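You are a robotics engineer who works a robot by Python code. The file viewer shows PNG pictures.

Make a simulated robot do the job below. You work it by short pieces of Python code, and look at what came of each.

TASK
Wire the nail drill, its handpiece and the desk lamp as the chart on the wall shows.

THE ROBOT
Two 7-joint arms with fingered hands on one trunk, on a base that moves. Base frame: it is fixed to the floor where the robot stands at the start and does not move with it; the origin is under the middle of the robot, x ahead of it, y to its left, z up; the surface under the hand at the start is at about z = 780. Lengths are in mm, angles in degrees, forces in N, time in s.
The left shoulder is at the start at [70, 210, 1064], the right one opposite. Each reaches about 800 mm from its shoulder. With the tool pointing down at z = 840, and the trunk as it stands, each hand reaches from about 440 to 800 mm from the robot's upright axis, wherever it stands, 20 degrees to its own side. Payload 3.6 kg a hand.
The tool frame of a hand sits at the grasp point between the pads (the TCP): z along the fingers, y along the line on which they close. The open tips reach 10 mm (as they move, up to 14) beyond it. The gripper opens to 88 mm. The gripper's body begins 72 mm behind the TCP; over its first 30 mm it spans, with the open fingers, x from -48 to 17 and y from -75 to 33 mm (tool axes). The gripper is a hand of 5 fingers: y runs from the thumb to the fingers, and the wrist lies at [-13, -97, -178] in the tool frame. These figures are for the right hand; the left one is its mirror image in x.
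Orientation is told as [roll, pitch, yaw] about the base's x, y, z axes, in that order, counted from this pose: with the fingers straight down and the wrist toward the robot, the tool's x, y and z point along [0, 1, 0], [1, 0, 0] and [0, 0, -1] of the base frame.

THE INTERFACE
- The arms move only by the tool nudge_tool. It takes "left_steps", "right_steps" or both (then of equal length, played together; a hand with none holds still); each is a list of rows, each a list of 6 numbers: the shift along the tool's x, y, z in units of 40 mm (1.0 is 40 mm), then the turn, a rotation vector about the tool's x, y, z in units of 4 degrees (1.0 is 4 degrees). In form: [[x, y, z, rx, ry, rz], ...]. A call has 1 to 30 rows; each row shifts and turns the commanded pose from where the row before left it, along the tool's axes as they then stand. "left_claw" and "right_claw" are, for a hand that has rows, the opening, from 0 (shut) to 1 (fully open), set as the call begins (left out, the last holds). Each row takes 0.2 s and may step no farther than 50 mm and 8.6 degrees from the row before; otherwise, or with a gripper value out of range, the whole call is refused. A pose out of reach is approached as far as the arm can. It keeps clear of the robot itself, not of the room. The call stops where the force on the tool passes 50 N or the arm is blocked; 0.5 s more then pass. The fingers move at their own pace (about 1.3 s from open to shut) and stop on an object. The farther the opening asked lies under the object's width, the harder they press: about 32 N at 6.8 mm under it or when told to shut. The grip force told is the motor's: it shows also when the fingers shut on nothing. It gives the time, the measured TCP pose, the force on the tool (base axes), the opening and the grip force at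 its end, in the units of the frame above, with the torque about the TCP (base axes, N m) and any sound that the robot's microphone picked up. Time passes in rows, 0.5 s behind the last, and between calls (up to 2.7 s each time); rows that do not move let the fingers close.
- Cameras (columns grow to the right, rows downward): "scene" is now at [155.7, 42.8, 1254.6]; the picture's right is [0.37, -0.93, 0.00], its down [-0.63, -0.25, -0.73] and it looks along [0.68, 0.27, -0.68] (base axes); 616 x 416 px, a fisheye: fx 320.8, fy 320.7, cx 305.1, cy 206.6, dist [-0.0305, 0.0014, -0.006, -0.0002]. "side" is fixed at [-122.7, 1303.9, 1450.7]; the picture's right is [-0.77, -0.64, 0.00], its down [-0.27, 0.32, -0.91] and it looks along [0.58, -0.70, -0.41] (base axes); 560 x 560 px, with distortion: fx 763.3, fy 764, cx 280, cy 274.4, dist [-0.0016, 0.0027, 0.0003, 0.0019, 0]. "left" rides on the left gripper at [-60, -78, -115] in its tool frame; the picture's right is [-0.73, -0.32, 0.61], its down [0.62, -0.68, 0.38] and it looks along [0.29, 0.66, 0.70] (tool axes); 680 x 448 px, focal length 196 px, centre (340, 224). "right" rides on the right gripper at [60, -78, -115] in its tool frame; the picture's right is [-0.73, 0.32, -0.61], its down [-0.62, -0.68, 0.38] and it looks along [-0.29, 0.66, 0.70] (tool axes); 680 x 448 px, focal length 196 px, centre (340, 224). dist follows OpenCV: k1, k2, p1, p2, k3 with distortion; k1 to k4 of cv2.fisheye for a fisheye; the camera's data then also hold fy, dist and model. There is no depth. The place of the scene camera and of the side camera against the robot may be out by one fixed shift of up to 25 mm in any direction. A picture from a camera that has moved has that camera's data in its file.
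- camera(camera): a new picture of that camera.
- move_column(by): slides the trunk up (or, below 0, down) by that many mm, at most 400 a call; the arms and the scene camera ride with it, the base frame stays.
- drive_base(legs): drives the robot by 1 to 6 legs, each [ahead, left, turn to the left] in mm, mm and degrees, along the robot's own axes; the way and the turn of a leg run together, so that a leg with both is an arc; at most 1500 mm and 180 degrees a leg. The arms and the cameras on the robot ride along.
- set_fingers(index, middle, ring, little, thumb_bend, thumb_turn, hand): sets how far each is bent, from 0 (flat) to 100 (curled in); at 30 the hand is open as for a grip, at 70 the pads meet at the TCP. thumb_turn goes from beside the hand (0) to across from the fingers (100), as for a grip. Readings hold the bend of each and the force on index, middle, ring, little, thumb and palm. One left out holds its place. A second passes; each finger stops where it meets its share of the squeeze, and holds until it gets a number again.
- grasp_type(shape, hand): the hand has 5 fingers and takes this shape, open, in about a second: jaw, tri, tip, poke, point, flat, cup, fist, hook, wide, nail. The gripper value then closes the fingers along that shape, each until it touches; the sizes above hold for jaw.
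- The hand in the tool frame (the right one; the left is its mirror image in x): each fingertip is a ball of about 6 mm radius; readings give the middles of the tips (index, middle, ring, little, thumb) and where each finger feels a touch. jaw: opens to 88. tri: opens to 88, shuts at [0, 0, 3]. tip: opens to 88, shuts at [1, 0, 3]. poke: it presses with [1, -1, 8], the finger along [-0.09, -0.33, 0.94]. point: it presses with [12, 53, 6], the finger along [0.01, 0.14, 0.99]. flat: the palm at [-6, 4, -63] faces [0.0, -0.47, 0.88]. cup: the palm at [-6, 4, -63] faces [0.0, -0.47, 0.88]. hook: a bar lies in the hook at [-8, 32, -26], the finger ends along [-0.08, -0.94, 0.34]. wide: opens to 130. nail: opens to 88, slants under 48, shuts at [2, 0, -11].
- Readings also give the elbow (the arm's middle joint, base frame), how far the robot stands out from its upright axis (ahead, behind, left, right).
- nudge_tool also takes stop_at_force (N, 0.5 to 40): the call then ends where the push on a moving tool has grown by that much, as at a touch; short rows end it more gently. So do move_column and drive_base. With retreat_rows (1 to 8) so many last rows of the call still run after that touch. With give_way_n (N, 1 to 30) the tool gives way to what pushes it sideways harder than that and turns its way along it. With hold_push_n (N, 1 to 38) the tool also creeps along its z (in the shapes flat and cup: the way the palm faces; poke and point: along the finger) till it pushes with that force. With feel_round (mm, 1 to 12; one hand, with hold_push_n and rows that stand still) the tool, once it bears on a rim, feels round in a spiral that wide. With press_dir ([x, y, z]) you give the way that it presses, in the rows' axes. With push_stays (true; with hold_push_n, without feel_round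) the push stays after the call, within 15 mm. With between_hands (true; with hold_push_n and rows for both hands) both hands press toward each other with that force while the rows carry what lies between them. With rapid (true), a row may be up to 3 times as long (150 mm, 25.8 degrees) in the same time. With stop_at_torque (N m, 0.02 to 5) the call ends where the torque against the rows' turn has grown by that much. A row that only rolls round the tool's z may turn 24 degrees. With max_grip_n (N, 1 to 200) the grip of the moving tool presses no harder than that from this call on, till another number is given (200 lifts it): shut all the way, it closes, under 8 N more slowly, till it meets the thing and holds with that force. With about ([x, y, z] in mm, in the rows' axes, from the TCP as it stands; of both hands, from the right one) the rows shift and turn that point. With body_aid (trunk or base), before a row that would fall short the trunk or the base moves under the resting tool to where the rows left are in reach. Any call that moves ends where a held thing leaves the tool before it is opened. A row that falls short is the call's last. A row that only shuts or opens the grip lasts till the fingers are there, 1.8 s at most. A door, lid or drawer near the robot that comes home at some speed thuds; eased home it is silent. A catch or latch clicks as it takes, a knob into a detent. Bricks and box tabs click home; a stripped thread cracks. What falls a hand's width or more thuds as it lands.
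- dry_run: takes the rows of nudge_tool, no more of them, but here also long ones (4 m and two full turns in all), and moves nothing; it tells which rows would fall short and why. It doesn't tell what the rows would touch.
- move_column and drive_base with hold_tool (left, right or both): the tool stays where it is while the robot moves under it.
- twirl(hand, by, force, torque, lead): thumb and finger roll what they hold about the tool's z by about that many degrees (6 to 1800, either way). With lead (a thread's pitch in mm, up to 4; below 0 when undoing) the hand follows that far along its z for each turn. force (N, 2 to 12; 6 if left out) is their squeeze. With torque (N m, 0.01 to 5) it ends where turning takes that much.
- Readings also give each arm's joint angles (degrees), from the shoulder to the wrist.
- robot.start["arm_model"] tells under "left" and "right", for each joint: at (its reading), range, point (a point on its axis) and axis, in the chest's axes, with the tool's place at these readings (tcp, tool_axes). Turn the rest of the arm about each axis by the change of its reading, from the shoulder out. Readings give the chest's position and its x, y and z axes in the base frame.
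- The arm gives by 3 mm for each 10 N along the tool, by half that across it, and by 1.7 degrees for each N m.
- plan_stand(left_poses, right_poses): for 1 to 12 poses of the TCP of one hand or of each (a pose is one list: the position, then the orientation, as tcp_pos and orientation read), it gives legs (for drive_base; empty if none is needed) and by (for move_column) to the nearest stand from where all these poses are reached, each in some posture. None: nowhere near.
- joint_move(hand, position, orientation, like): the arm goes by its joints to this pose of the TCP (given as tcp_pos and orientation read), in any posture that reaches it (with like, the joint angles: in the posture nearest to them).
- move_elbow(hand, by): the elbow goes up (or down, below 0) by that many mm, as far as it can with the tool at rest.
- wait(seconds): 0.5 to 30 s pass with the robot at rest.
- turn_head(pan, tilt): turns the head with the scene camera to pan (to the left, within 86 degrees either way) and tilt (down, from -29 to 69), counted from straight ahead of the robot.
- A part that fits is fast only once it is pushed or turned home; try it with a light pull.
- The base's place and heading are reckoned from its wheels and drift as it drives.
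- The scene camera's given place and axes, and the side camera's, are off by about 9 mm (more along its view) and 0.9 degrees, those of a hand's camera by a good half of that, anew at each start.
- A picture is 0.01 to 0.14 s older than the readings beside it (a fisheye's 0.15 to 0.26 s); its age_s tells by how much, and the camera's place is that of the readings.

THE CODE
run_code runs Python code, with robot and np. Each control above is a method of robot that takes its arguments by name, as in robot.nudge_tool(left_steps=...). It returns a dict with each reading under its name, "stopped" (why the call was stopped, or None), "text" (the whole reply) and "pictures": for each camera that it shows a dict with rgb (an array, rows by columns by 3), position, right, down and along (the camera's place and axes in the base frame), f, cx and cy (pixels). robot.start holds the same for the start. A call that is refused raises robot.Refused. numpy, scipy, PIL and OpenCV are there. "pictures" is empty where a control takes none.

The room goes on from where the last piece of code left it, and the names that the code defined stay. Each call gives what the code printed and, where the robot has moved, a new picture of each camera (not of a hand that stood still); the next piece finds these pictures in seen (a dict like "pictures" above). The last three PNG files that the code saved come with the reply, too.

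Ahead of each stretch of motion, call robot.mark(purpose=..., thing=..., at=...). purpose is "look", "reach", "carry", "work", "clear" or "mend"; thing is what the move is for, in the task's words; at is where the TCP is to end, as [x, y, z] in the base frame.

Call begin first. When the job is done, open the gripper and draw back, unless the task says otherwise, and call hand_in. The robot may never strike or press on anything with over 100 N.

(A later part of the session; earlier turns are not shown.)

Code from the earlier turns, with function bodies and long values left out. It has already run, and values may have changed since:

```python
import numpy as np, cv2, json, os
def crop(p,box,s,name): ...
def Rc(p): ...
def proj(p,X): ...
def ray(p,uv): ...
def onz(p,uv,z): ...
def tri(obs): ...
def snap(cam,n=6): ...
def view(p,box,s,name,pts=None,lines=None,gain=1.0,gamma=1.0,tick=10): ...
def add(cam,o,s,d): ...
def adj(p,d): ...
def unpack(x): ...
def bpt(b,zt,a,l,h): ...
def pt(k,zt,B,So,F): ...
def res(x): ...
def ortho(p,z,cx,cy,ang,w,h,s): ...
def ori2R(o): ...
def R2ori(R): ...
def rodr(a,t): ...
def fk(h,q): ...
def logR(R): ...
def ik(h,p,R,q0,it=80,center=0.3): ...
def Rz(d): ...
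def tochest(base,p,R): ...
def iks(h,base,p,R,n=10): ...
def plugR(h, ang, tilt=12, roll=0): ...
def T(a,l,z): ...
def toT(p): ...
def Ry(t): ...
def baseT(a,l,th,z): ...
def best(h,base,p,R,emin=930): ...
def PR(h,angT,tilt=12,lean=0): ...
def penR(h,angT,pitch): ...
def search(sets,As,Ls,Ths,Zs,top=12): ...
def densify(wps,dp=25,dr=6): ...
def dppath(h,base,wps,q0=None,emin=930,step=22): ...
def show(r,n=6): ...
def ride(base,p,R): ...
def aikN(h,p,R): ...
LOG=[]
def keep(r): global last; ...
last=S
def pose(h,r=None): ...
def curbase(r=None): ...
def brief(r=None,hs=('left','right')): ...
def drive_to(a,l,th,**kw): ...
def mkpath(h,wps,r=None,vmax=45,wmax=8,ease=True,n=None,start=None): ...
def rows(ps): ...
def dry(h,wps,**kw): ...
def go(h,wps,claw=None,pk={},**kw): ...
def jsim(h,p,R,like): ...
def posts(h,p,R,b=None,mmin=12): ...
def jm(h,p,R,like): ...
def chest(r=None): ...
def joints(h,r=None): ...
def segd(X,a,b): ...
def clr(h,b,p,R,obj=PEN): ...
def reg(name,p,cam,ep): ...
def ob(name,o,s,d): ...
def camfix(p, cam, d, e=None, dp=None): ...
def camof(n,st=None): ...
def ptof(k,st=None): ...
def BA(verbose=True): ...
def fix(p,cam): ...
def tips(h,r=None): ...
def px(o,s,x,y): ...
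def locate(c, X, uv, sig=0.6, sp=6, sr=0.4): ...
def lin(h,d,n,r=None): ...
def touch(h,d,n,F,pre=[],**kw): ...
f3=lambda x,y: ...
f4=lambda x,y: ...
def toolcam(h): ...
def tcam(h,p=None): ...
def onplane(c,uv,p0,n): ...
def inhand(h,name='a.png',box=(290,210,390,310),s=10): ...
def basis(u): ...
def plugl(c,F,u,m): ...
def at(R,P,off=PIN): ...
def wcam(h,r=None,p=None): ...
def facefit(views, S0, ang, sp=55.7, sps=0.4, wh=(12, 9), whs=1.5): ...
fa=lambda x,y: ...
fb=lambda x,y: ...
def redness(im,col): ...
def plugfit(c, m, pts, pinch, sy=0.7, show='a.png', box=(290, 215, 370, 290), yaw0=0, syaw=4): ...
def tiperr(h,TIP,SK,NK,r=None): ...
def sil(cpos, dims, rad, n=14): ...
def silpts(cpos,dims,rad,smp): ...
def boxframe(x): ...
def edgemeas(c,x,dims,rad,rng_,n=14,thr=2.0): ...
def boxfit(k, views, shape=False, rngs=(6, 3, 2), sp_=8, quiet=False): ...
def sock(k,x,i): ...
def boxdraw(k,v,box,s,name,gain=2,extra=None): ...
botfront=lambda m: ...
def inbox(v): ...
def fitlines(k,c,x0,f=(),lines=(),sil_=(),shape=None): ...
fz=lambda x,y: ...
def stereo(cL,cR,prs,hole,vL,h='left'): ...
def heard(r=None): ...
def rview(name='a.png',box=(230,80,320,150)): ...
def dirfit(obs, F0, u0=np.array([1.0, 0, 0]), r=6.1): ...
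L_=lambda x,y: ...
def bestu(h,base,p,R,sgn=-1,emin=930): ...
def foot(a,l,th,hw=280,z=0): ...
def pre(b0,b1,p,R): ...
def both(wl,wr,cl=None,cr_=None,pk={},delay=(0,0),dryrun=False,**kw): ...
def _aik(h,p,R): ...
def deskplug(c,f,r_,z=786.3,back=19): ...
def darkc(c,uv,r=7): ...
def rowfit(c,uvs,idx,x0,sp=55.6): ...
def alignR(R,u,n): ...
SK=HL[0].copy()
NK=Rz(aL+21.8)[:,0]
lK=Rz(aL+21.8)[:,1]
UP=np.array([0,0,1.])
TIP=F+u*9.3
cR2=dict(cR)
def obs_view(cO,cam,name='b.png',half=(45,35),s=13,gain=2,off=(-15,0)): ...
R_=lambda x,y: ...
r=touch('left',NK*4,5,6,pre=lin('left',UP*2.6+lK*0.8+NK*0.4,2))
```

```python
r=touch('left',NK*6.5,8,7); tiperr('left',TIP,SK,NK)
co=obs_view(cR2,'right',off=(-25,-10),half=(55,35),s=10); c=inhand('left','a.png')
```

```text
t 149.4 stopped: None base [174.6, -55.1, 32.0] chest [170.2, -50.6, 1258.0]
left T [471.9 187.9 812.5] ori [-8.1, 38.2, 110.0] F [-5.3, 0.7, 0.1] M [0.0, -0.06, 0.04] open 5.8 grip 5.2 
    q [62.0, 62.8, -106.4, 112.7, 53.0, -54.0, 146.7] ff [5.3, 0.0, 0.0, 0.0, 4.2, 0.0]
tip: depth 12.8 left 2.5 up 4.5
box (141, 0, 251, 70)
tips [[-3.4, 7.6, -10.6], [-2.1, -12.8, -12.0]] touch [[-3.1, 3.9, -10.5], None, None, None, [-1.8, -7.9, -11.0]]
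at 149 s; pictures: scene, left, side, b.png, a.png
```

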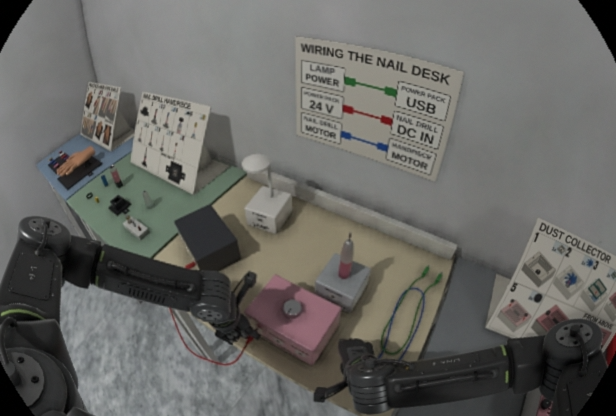

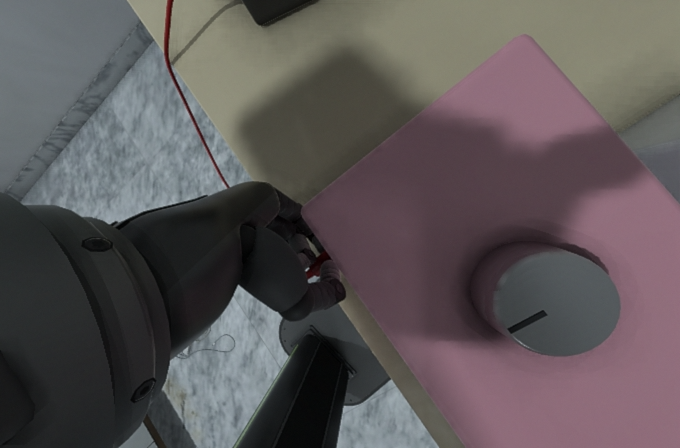

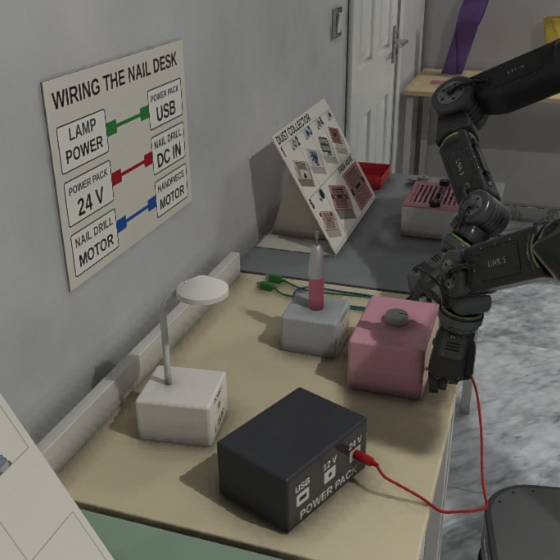

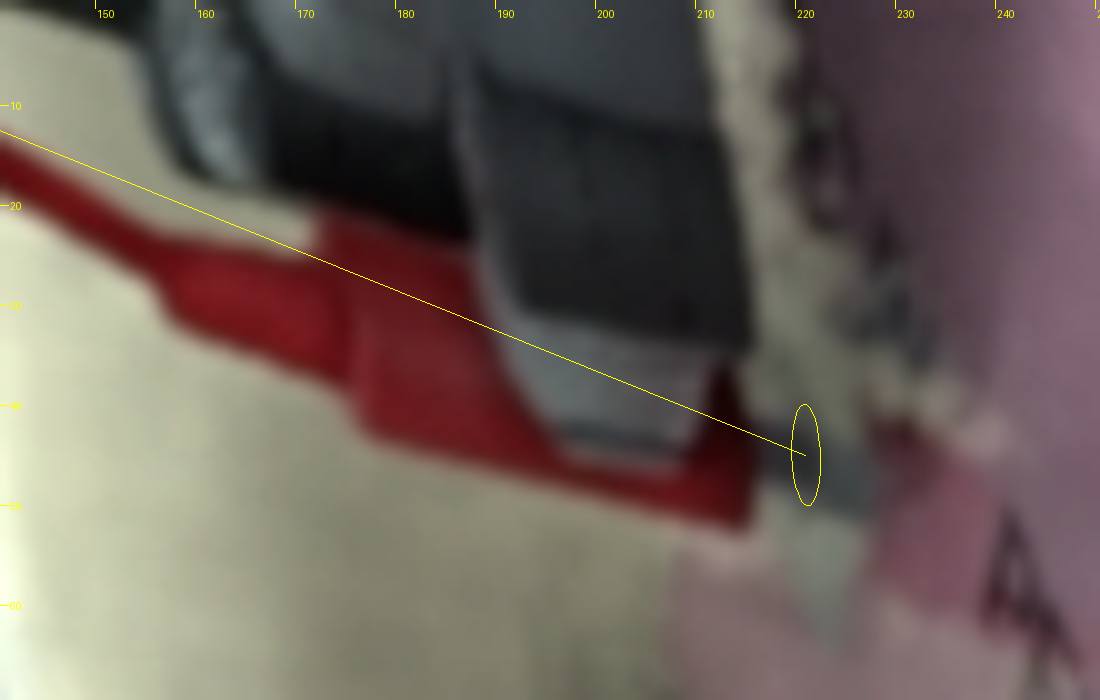

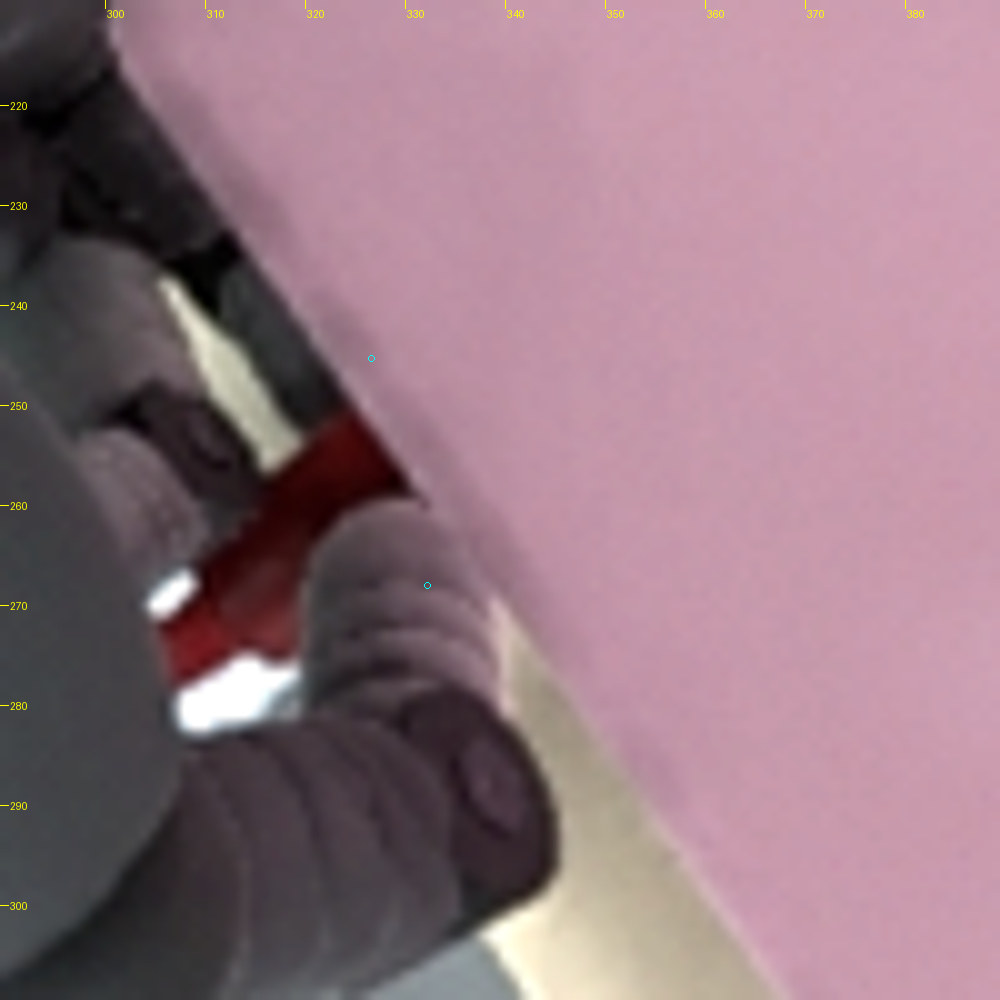

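```python
CG=np.array([-3.1,-1.4,-18.0]); p,R=pose('left'); tiperr('left',CG,SK,NK)
tg=SK-NK*35-R@CG; d=tg-p; print(R.T@d)
robot.mark(purpose='mend',thing='red plug into NAIL DRILL DC IN',at=tg.round().tolist())
d1=-NK*12
r=keep(robot.nudge_tool(left_steps=[[0]*6]+lin('left',d1,2)+lin('left',d-d1,2),left_claw=0.23)); brief(r,('left',)); tiperr('left',CG,SK,NK)
co=obs_view(cR2,'right',off=(-25,-10),half=(55,35),s=10); c=inhand('left','a.png')
```

```text
tip: depth -13.9 left 6.5 up 8.9
[22.31 -0.05  8.34]
t 151.7 stopped: None base [174.6, -55.1, 32.0] chest [171.3, -51.7, 1258.1]
left T [452.1 179.1 803.5] ori [-8.1, 38.3, 109.9] F [0.6, -0.5, 0.1] M [0.04, 0.0, -0.01] open 19.7 grip 0.1 
    q [59.4, 63.7, -106.9, 115.0, 48.6, -53.5, 150.0] ff [0.0, 0.0, 0.0, 0.0, 0.0, 0.0]
tip: depth -33.6 left -2.3 up -0.1
box (141, 0, 251, 70)
tips [[-2.3, 16.1, -10.6], [-2.1, -15.8, -11.3]] touch None
at 152 s; pictures: scene, left, side, b.png, a.png
```

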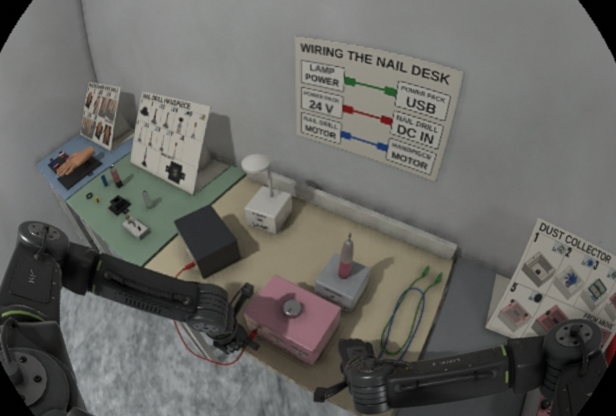

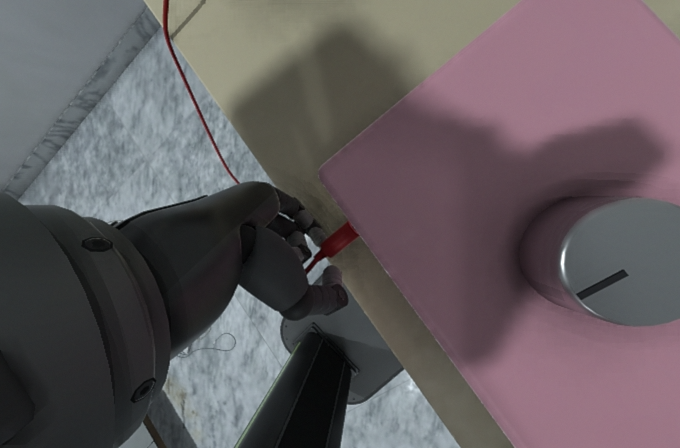

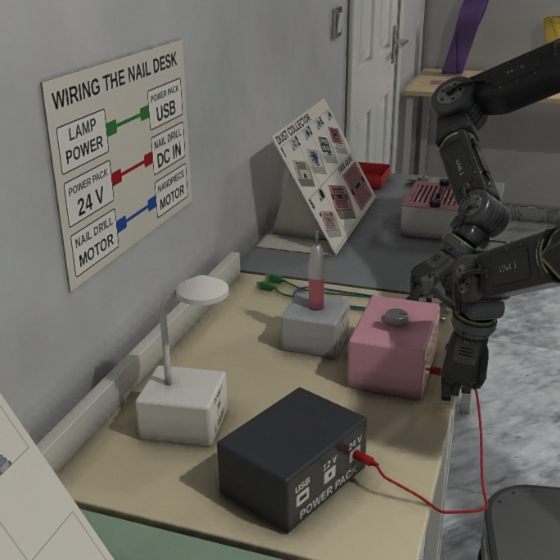

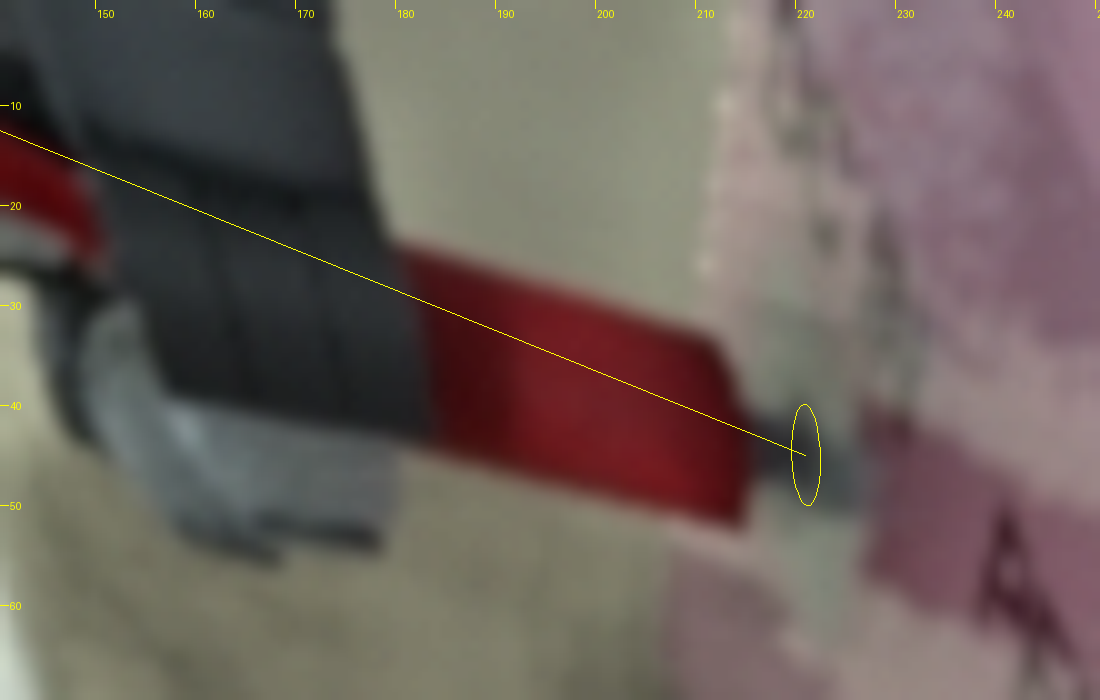

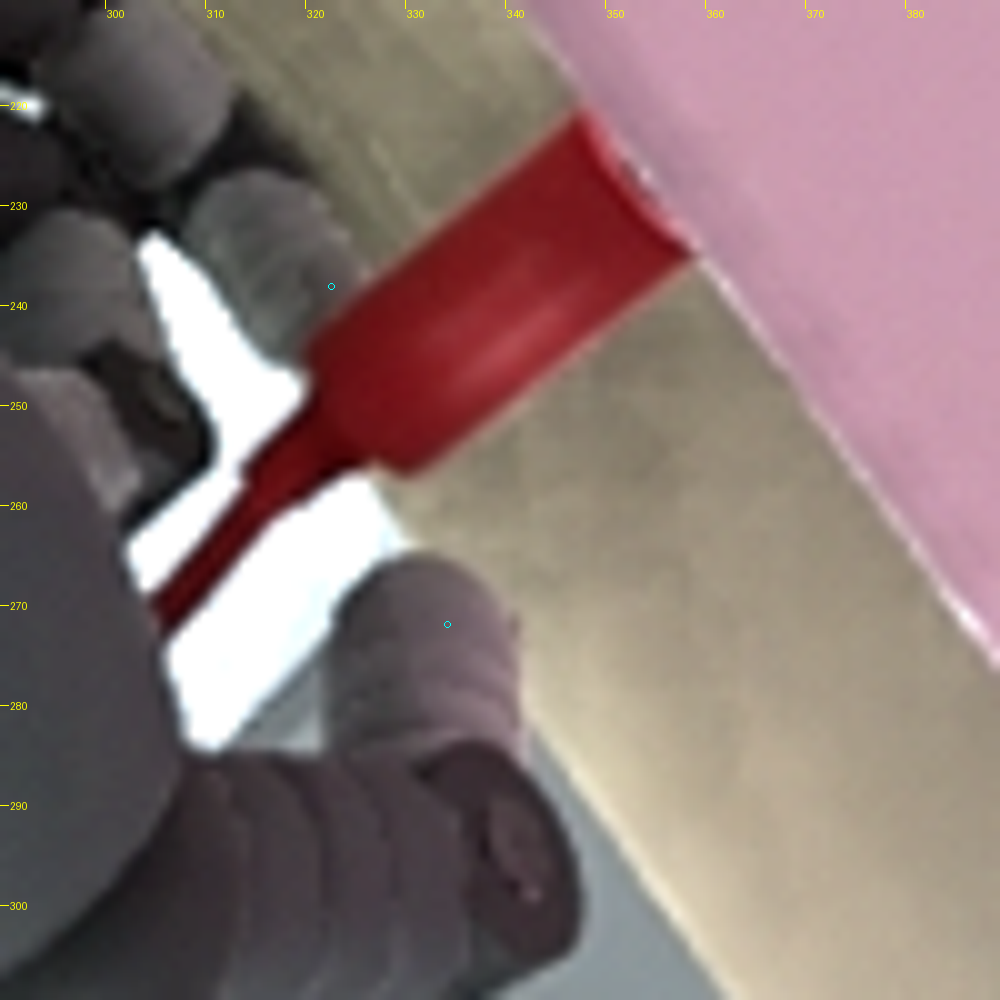

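```python
r=keep(robot.nudge_tool(left_steps=lin('left',lK*1.6-NK*.5,2)+[[0]*6],left_claw=0.0,max_grip_n=8)); brief(r,('left',)); print(r.get('left_touch')); tiperr('left',CG,SK,NK)
robot.mark(purpose='work',thing='red plug into NAIL DRILL DC IN',at=(SK-NK*14.5-R@CG).round().tolist())
r=touch('left',NK*14,7,6); tiperr('left',CG,SK,NK)
co=obs_view(cR2,'right',off=(-25,-10),half=(55,35),s=10); c=inhand('left','a.png')
```

```text
t 153.8 stopped: None base [174.6, -55.1, 32.0] chest [171.2, -51.7, 1258.1]
left T [451.7 182.5 804.6] ori [-8.1, 38.3, 109.9] F [-0.3, -0.2, 0.0] M [-0.03, -0.02, 0.01] open 0.1 grip 4.0 
    q [59.4, 63.9, -106.9, 115.1, 48.6, -53.4, 149.8] ff [0.0, 0.0, 0.0, 0.1, 0.0, 0.0]
None
tip: depth -34.1 left 1.1 up 1.0
t 155.9 stopped: None base [174.6, -55.1, 32.0] chest [170.9, -52.0, 1258.1]
left T [465.2 181.9 802.3] ori [-8.3, 38.4, 109.8] F [-2.5, -1.7, -0.4] M [-0.01, -0.03, 0.03] open 0.1 grip 8.4 
    q [59.9, 62.4, -106.1, 112.8, 50.6, -53.5, 148.3] ff [0.0, 3.1, 0.0, 0.0, 0.0, 0.1]
tip: depth -20.6 left 0.6 up -1.3
box (141, 0, 251, 70)
tips [[-7.2, -0.3, -10.4], [-1.6, -5.1, -11.6]] touch [None, [7.3, -0.8, -27.0], None, None, None]
at 156 s; pictures: scene, left, side, b.png, a.png
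```

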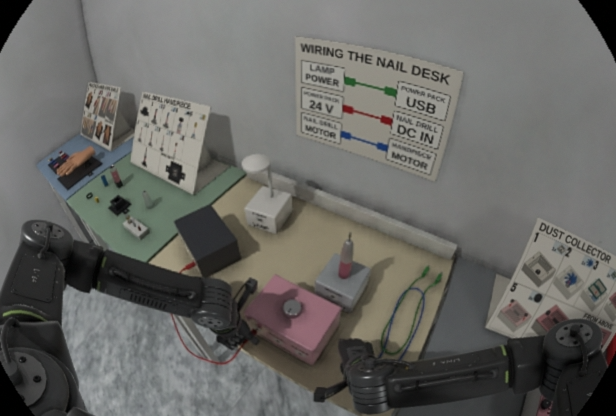

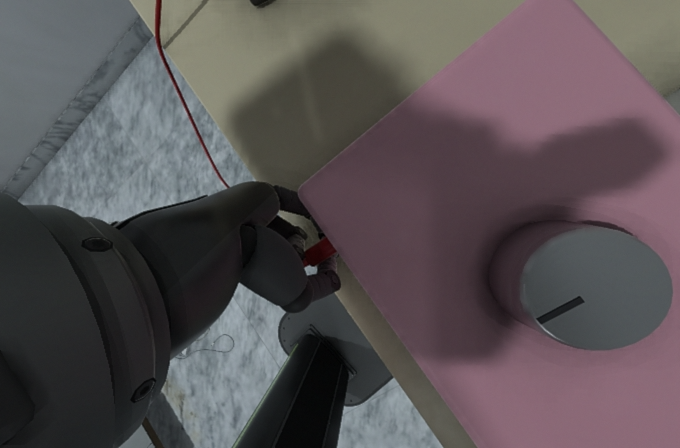

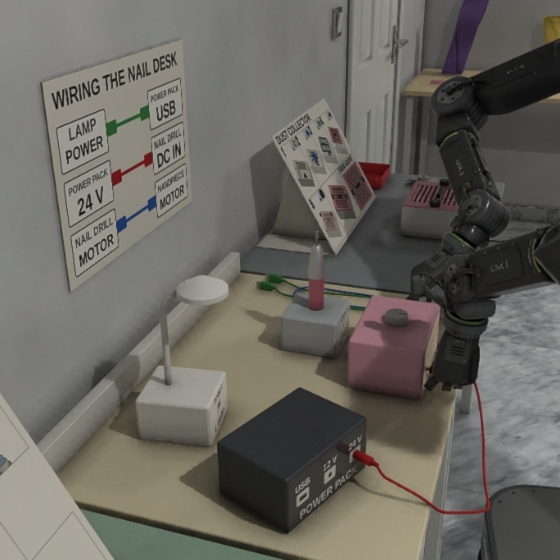

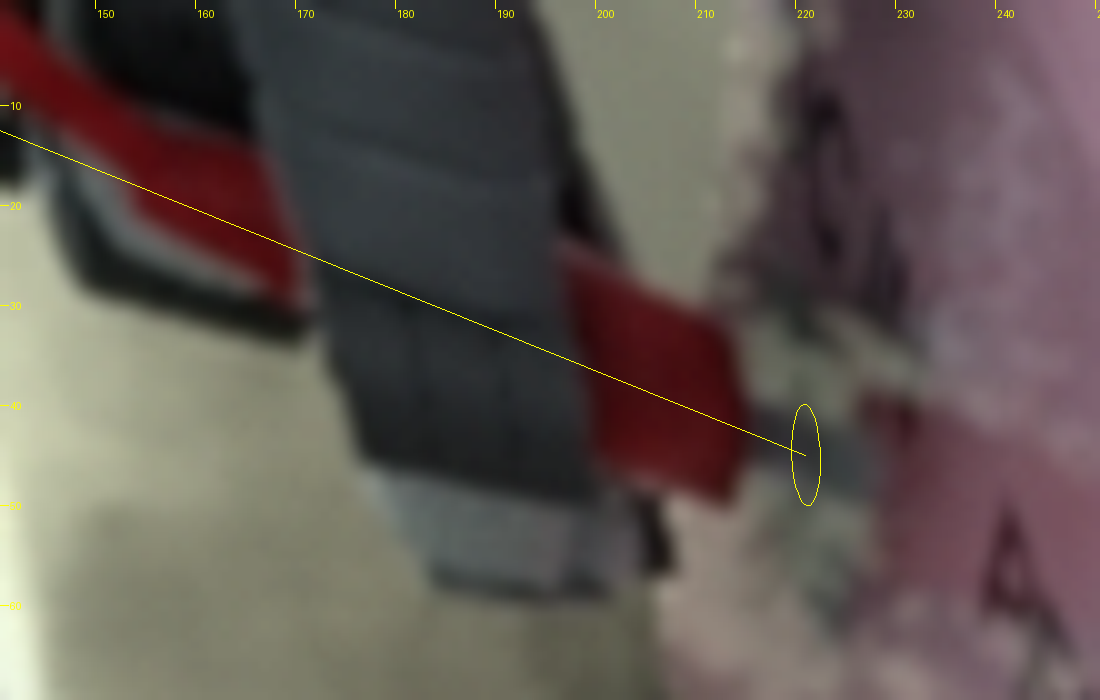

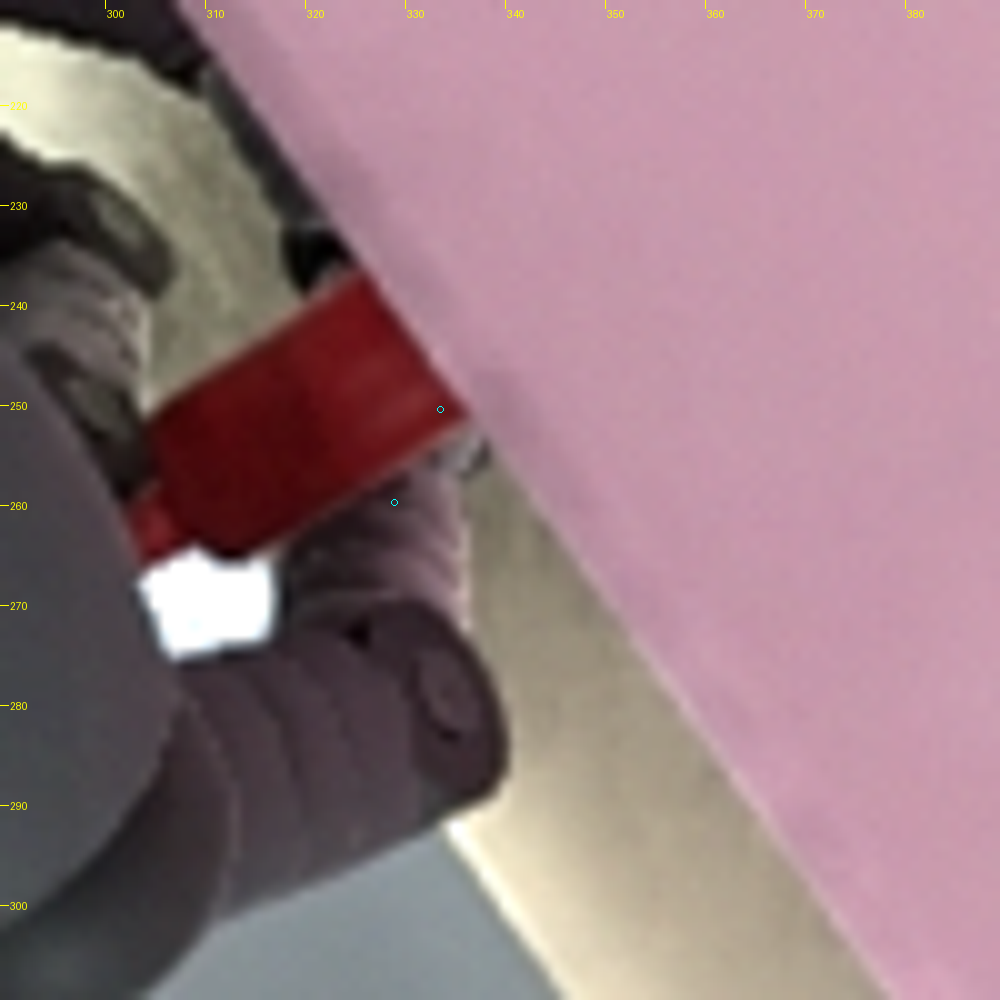

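```python
r=touch('left',NK*8-lK*0.4,9,10,max_grip_n=4); tiperr('left',CG,SK,NK)
co=obs_view(cR2,'right',off=(-25,-10),half=(55,35),s=10); c=inhand('left','a.png')
```

```text
t 158.3 stopped: None base [174.6, -55.1, 32.0] chest [168.8, -50.3, 1258.3]
left T [470.9 182.8 802.5] ori [-8.4, 38.2, 110.1] F [-9.3, -3.4, 0.7] M [0.07, -0.21, 0.12] open 0.1 grip 3.9 
    q [60.1, 61.7, -105.7, 111.6, 51.6, -53.5, 147.7] ff [0.0, 11.2, 0.0, 0.1, 7.2, 0.0]
tip: depth -15.0 left 1.4 up -1.1
box (141, 0, 251, 70)
tips [[-3.9, 2.8, -9.7], [-1.0, -6.4, -11.1]] touch [None, [4.7, -1.2, -27.8], None, None, [-2.3, -4.1, -12.9]]
at 158 s; pictures: scene, left, side, b.png, a.png
```

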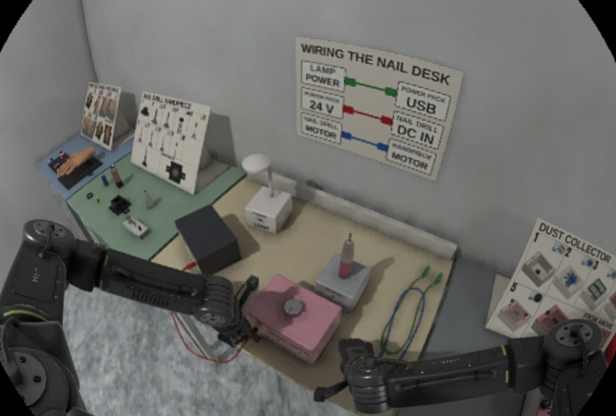

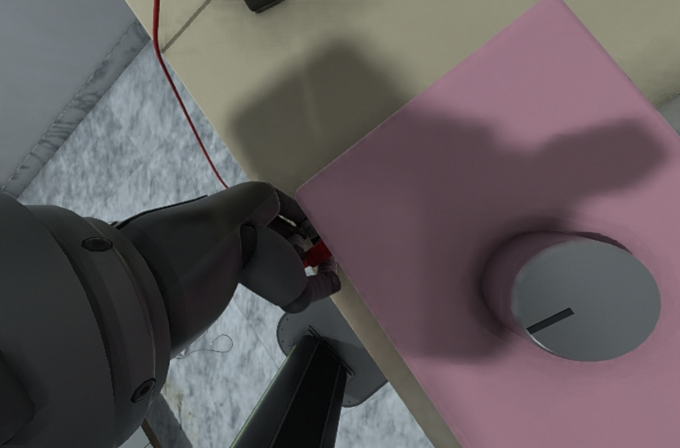

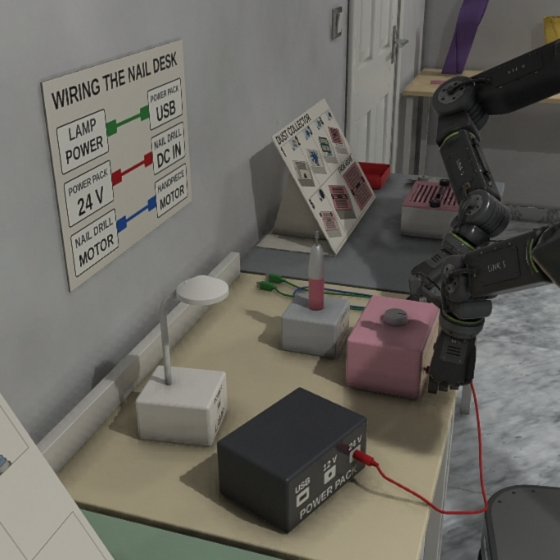

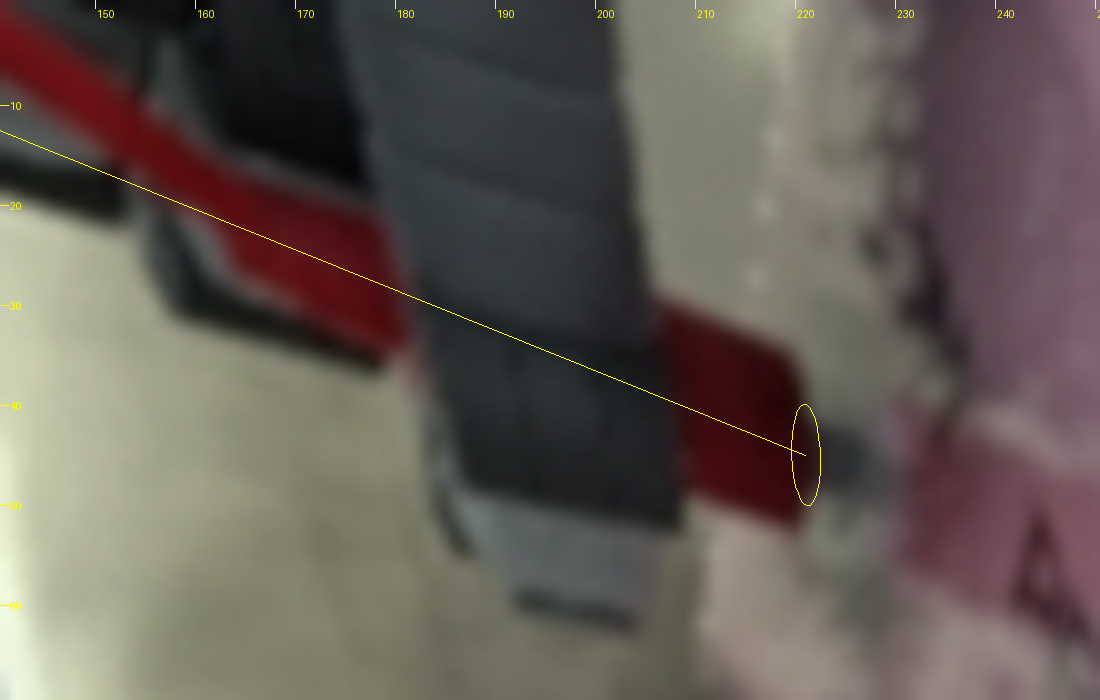

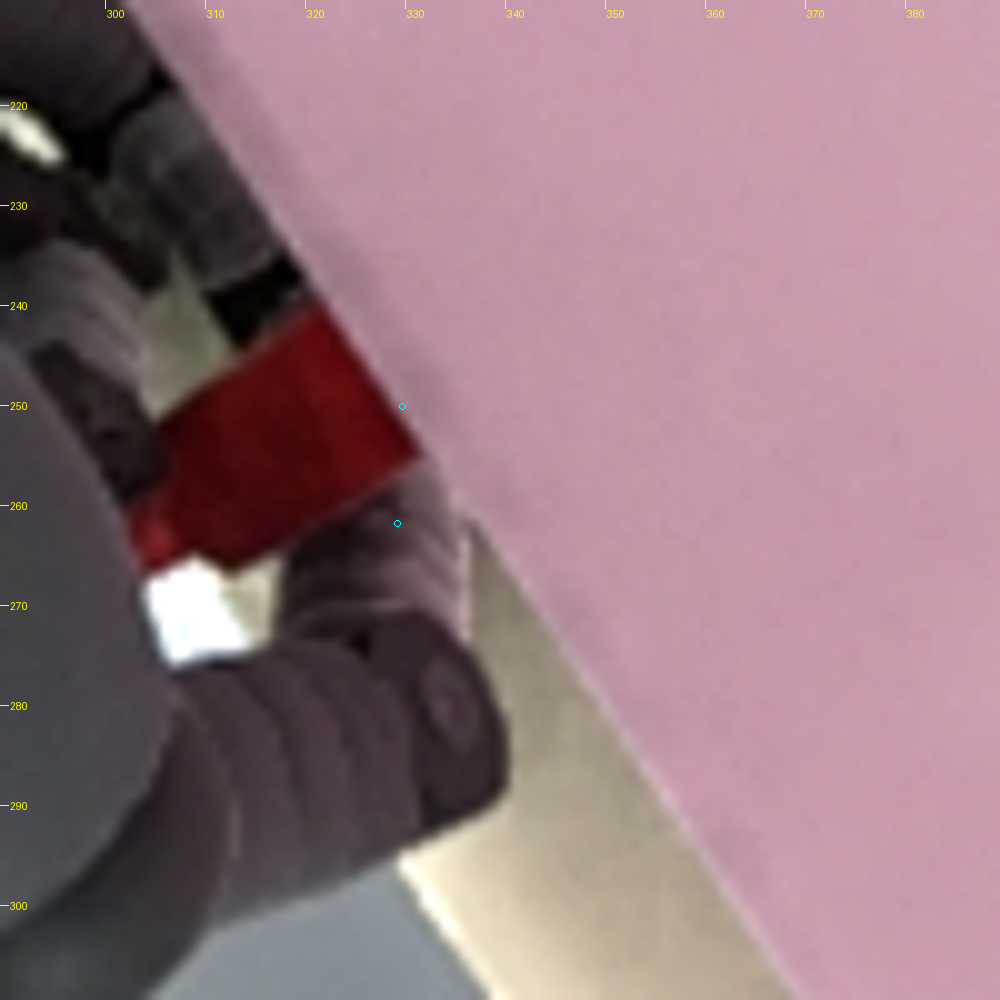

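```python
Rb=PR('right',125,0,-3); print(Rb.round(2))
WR=[(T(520,-10,880),PR('right',125,0)),(T(550,45,900),Rb),(T(572,86,881),Rb)]
robot.mark(purpose='reach',thing='nail drill, to hold it still',at=T(572,86,866).round().tolist())
r=go('right',WR,pk=dict(vmax=35)); brief(r,('left',))
R5=snap('right',3); view(R5,(0,0,680,448),1.6,'a.png',tick=50,gain=1.3)
```

```text
[[-0.84  0.55  0.03]
 [ 0.55  0.84  0.04]
 [ 0.    0.05 -1.  ]]
t 160.1 stopped: None base [174.6, -55.1, 32.0] chest [168.9, -50.0, 1258.9]
right T [574.   87.2 881.4] ori [0.2, -2.7, 57.0] F [0.2, -0.1, -0.2] M [0.01, 0.0, -0.01] open 24.7 grip 0.1 
    q [73.4, 5.7, -109.6, 92.9, 28.6, -61.2, 86.8] ff [0.0, 0.0, 0.0, 0.0, 0.0, 0.0]
t 160.1 stopped: None base [174.6, -55.1, 32.0] chest [168.9, -50.0, 1258.9]
left T [471.5 182.3 802.8] ori [-8.3, 38.1, 110.1] F [-7.5, -2.3, 0.0] M [0.03, -0.13, 0.07] open 0.1 grip 3.9 
    q [60.0, 61.5, -105.7, 111.6, 51.5, -53.7, 147.9] ff [0.0, 9.8, 0.0, 0.0, 6.8, 0.0]
at 160 s; pictures: scene, right, side, a.png
```

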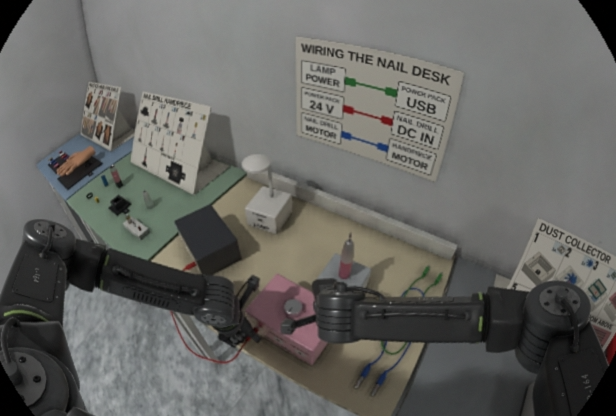

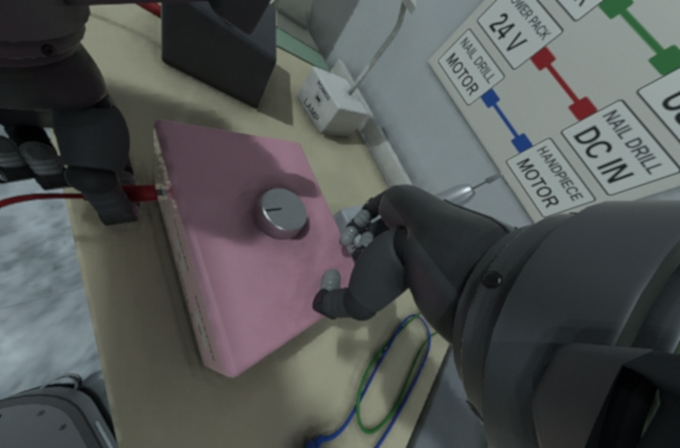

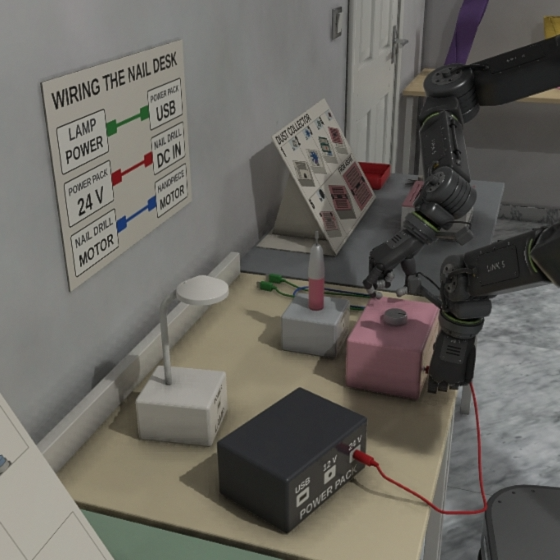

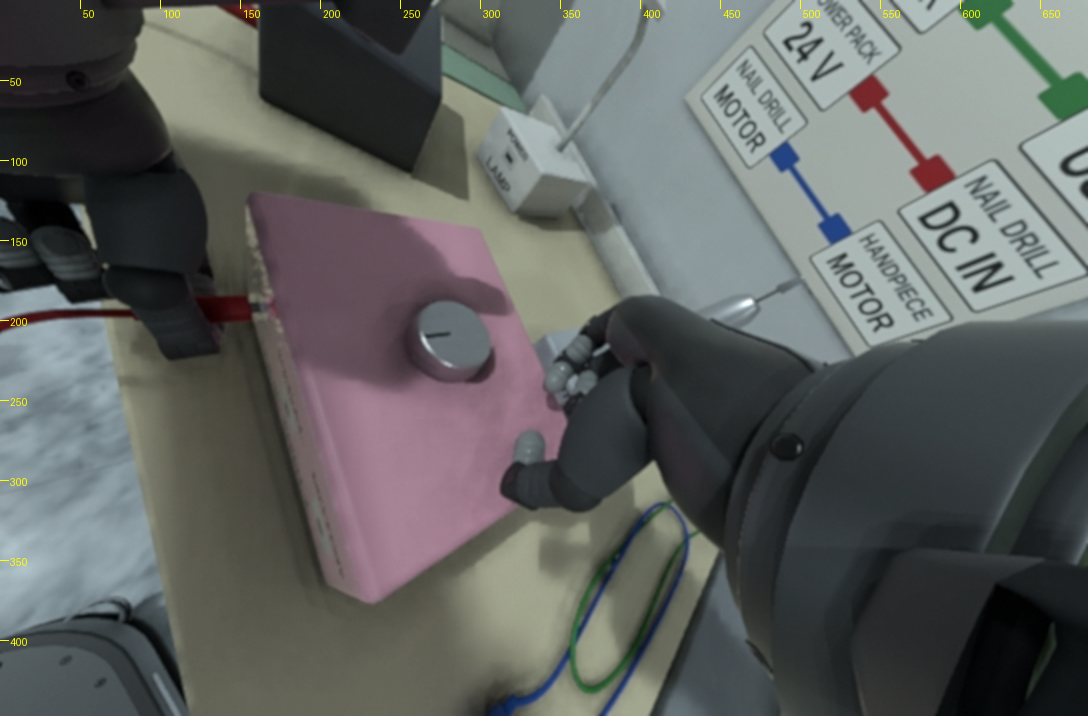

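```python
robot.mark(purpose='work',thing='hold the nail drill down',at=T(574,87,864).round().tolist())
r=touch('right',[0,0,-14],7,4,pre=lin('right',[0,0,-7],2))
r=keep(robot.nudge_tool(right_steps=[[0]*6]*5,hold_push_n=14,push_stays=True)); brief(r); print(r.get('right_touch'),r['right_bend'])
R6=snap('right',6); view(R6,(100,160,200,230),11,'a.png',gain=2)
```

```text
t 162.4 stopped: stopped in row 9 (right hand): the force on the tool changed by as much as was asked; the commanded pose now lies on the row's line, as far along as the tool got base [174.6, -55.1, 32.0] chest [170.2, -50.6, 1259.0]
right T [573.6  86.9 867.1] ori [0.2, -2.8, 57.0] F [0.4, 0.1, 2.2] M [-0.05, 0.03, -0.02] open 24.5 grip 0.1 
    q [71.3, 5.2, -110.1, 91.0, 26.5, -60.3, 87.0] ff [0.1, 0.0, 0.0, 0.1, 2.7, 0.0]
t 163.9 stopped: None base [174.6, -55.1, 32.0] chest [168.1, -52.4, 1259.1]
left T [471.1 182.  802.9] ori [-8.4, 38.3, 110.0] F [-2.4, -1.5, 0.1] M [0.04, -0.04, 0.02] open 0.1 grip 3.8 
    q [59.9, 61.5, -105.6, 111.3, 51.6, -53.4, 147.7] ff [0.0, 5.5, 0.1, 0.1, 6.3, 0.1]
right T [572.9  87.2 864.6] ori [0.3, -2.7, 57.0] F [-2.8, -1.5, 15.0] M [-0.23, 0.15, -0.02] open 25.3 grip 0.0 
    q [71.0, 5.0, -109.9, 90.2, 26.8, -59.9, 86.6] ff [0.5, 0.0, 0.0, 0.0, 14.1, 0.0]
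[[5.6, 15.9, -3.0], None, None, None, [-1.0, -20.2, -5.8]] [70.0, 93.0, 95.0, 96.0, 50.0, 100.0]
at 164 s; pictures: scene, right, side, a.png
```

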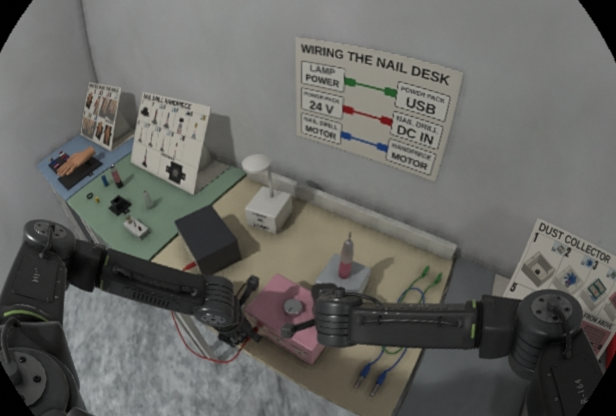

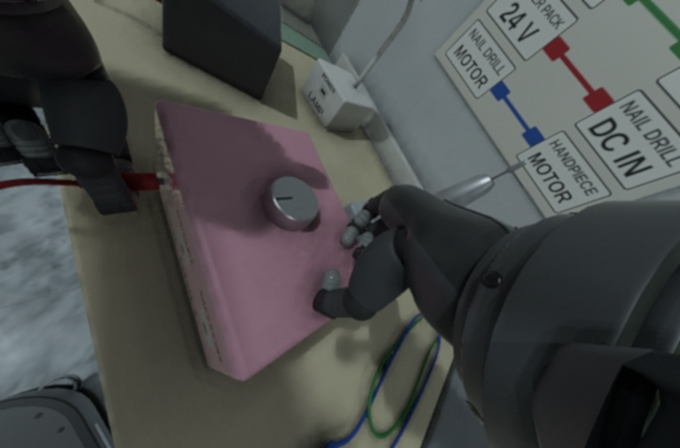

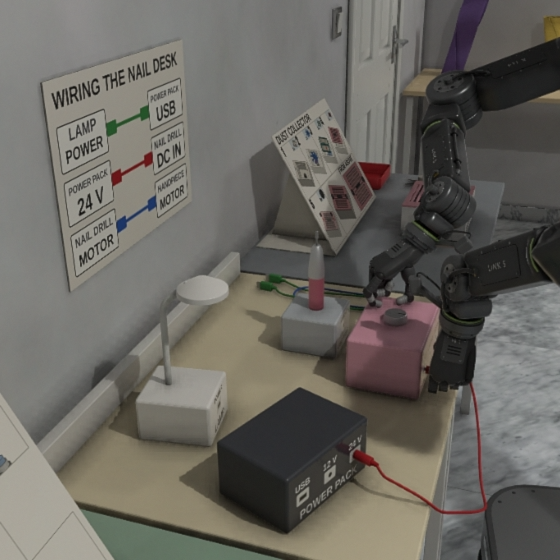

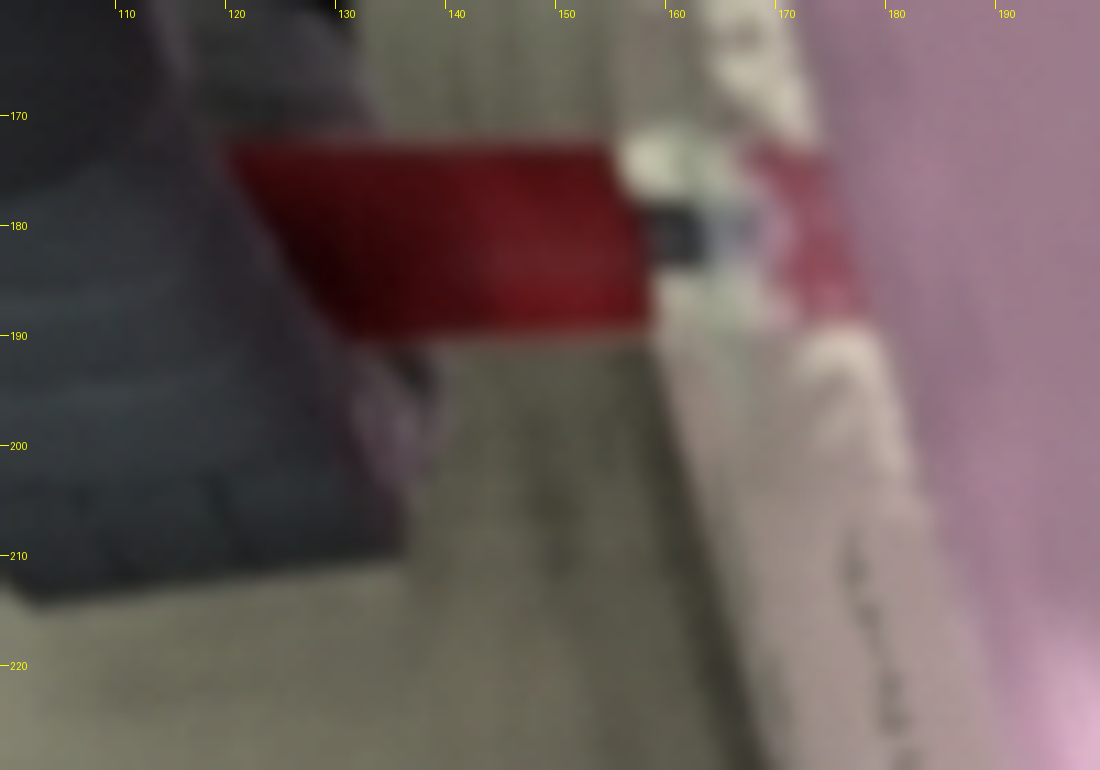

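```python
robot.mark(purpose='work',thing='red plug into NAIL DRILL DC IN',at=(pose('left')[0]+NK*4).round().tolist())
n2=Rz(-1.5)@NK
r=touch('left',n2*7,8,13); brief(r,('right',)); print(r.get('left_touch'))
R6=snap('right',6); view(R6,(100,160,200,230),11,'a.png',gain=2)
```

```text
t 165.9 stopped: None base [174.5, -55.1, 32.0] chest [166.9, -53.7, 1258.8]
left T [472.2 182.2 801.7] ori [-8.5, 38.2, 110.0] F [-11.3, -4.5, 0.7] M [0.07, -0.23, 0.13] open 0.1 grip 3.3 
    q [60.1, 61.0, -105.3, 110.6, 52.2, -53.5, 147.3] ff [0.1, 11.8, 0.0, 0.1, 6.6, 0.1]
t 165.9 stopped: None base [174.5, -55.1, 32.0] chest [166.9, -53.7, 1258.8]
right T [573.3  86.9 866.6] ori [0.2, -2.7, 57.0] F [-1.6, -2.2, 13.5] M [-0.19, 0.14, -0.01] open 24.4 grip 0.0 
    q [71.1, 5.1, -109.9, 90.3, 27.0, -59.8, 86.4] ff [0.0, 0.1, 0.0, 0.0, 13.5, 0.0]
[None, [3.4, -0.5, -28.2], None, None, [-2.8, -3.3, -12.9]]
at 166 s; pictures: scene, left, side, a.png
```

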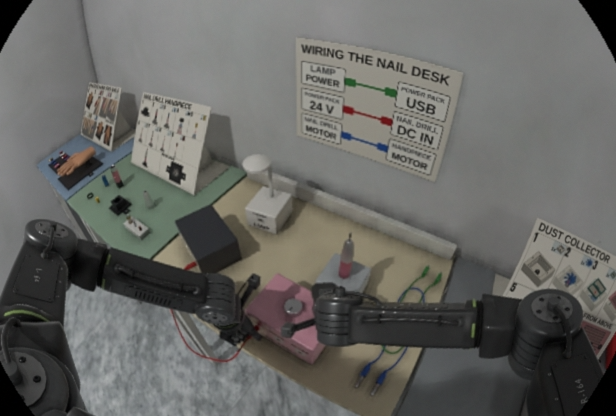

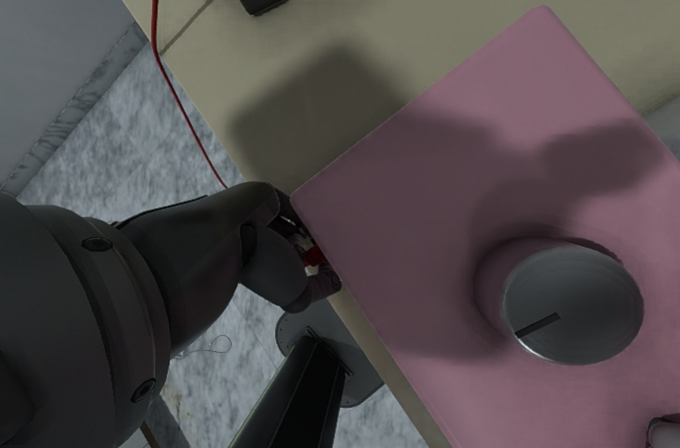

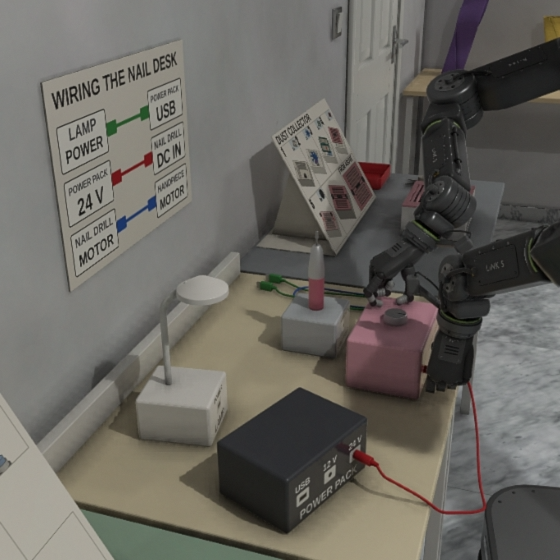

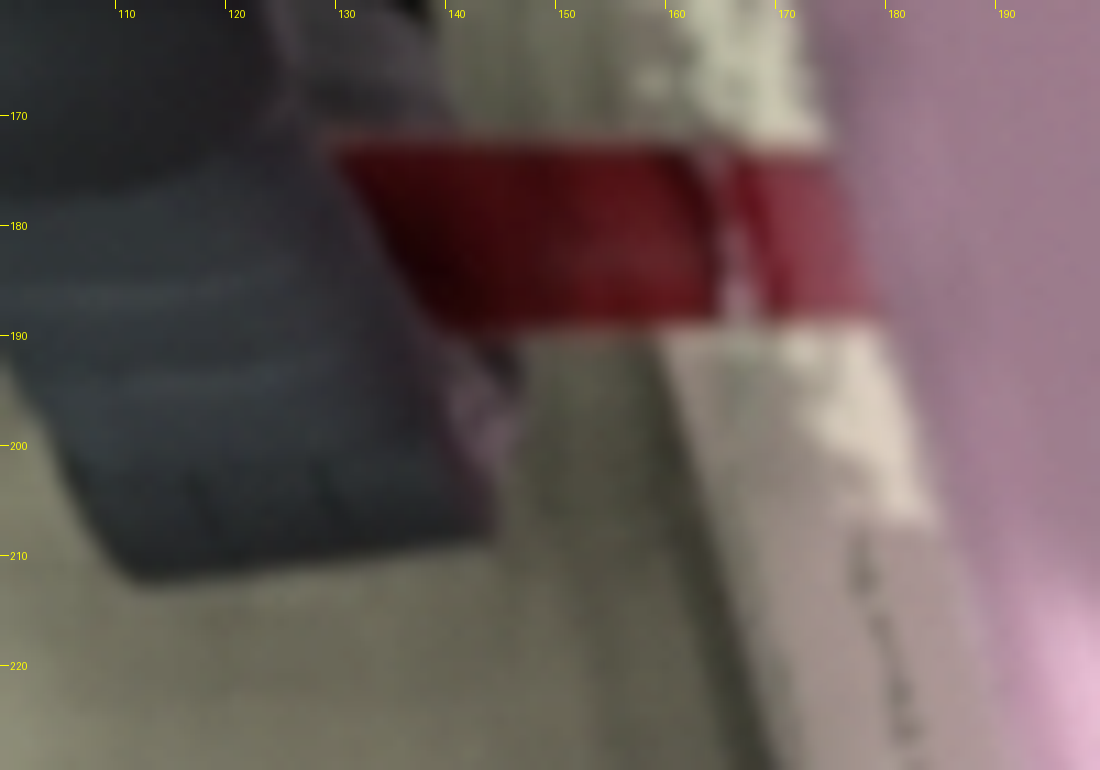

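```python
for r_ in LOG[-6:]: print(r_['time'],end=' '); heard(r_)
_brief=brief
def brief(r=None,hs=('left','right')):
    r=r or last; _brief(r,hs); s=[l for l in r['text'].split('\n') if 'heard' in l]
    if s: print('   >>>',s)
```

```text
155.9 []
158.3 []
160.1 []
162.4 []
163.9 []
165.9 ['heard: snap']
at 166 s; pictures: none, as the robot has not moved
```

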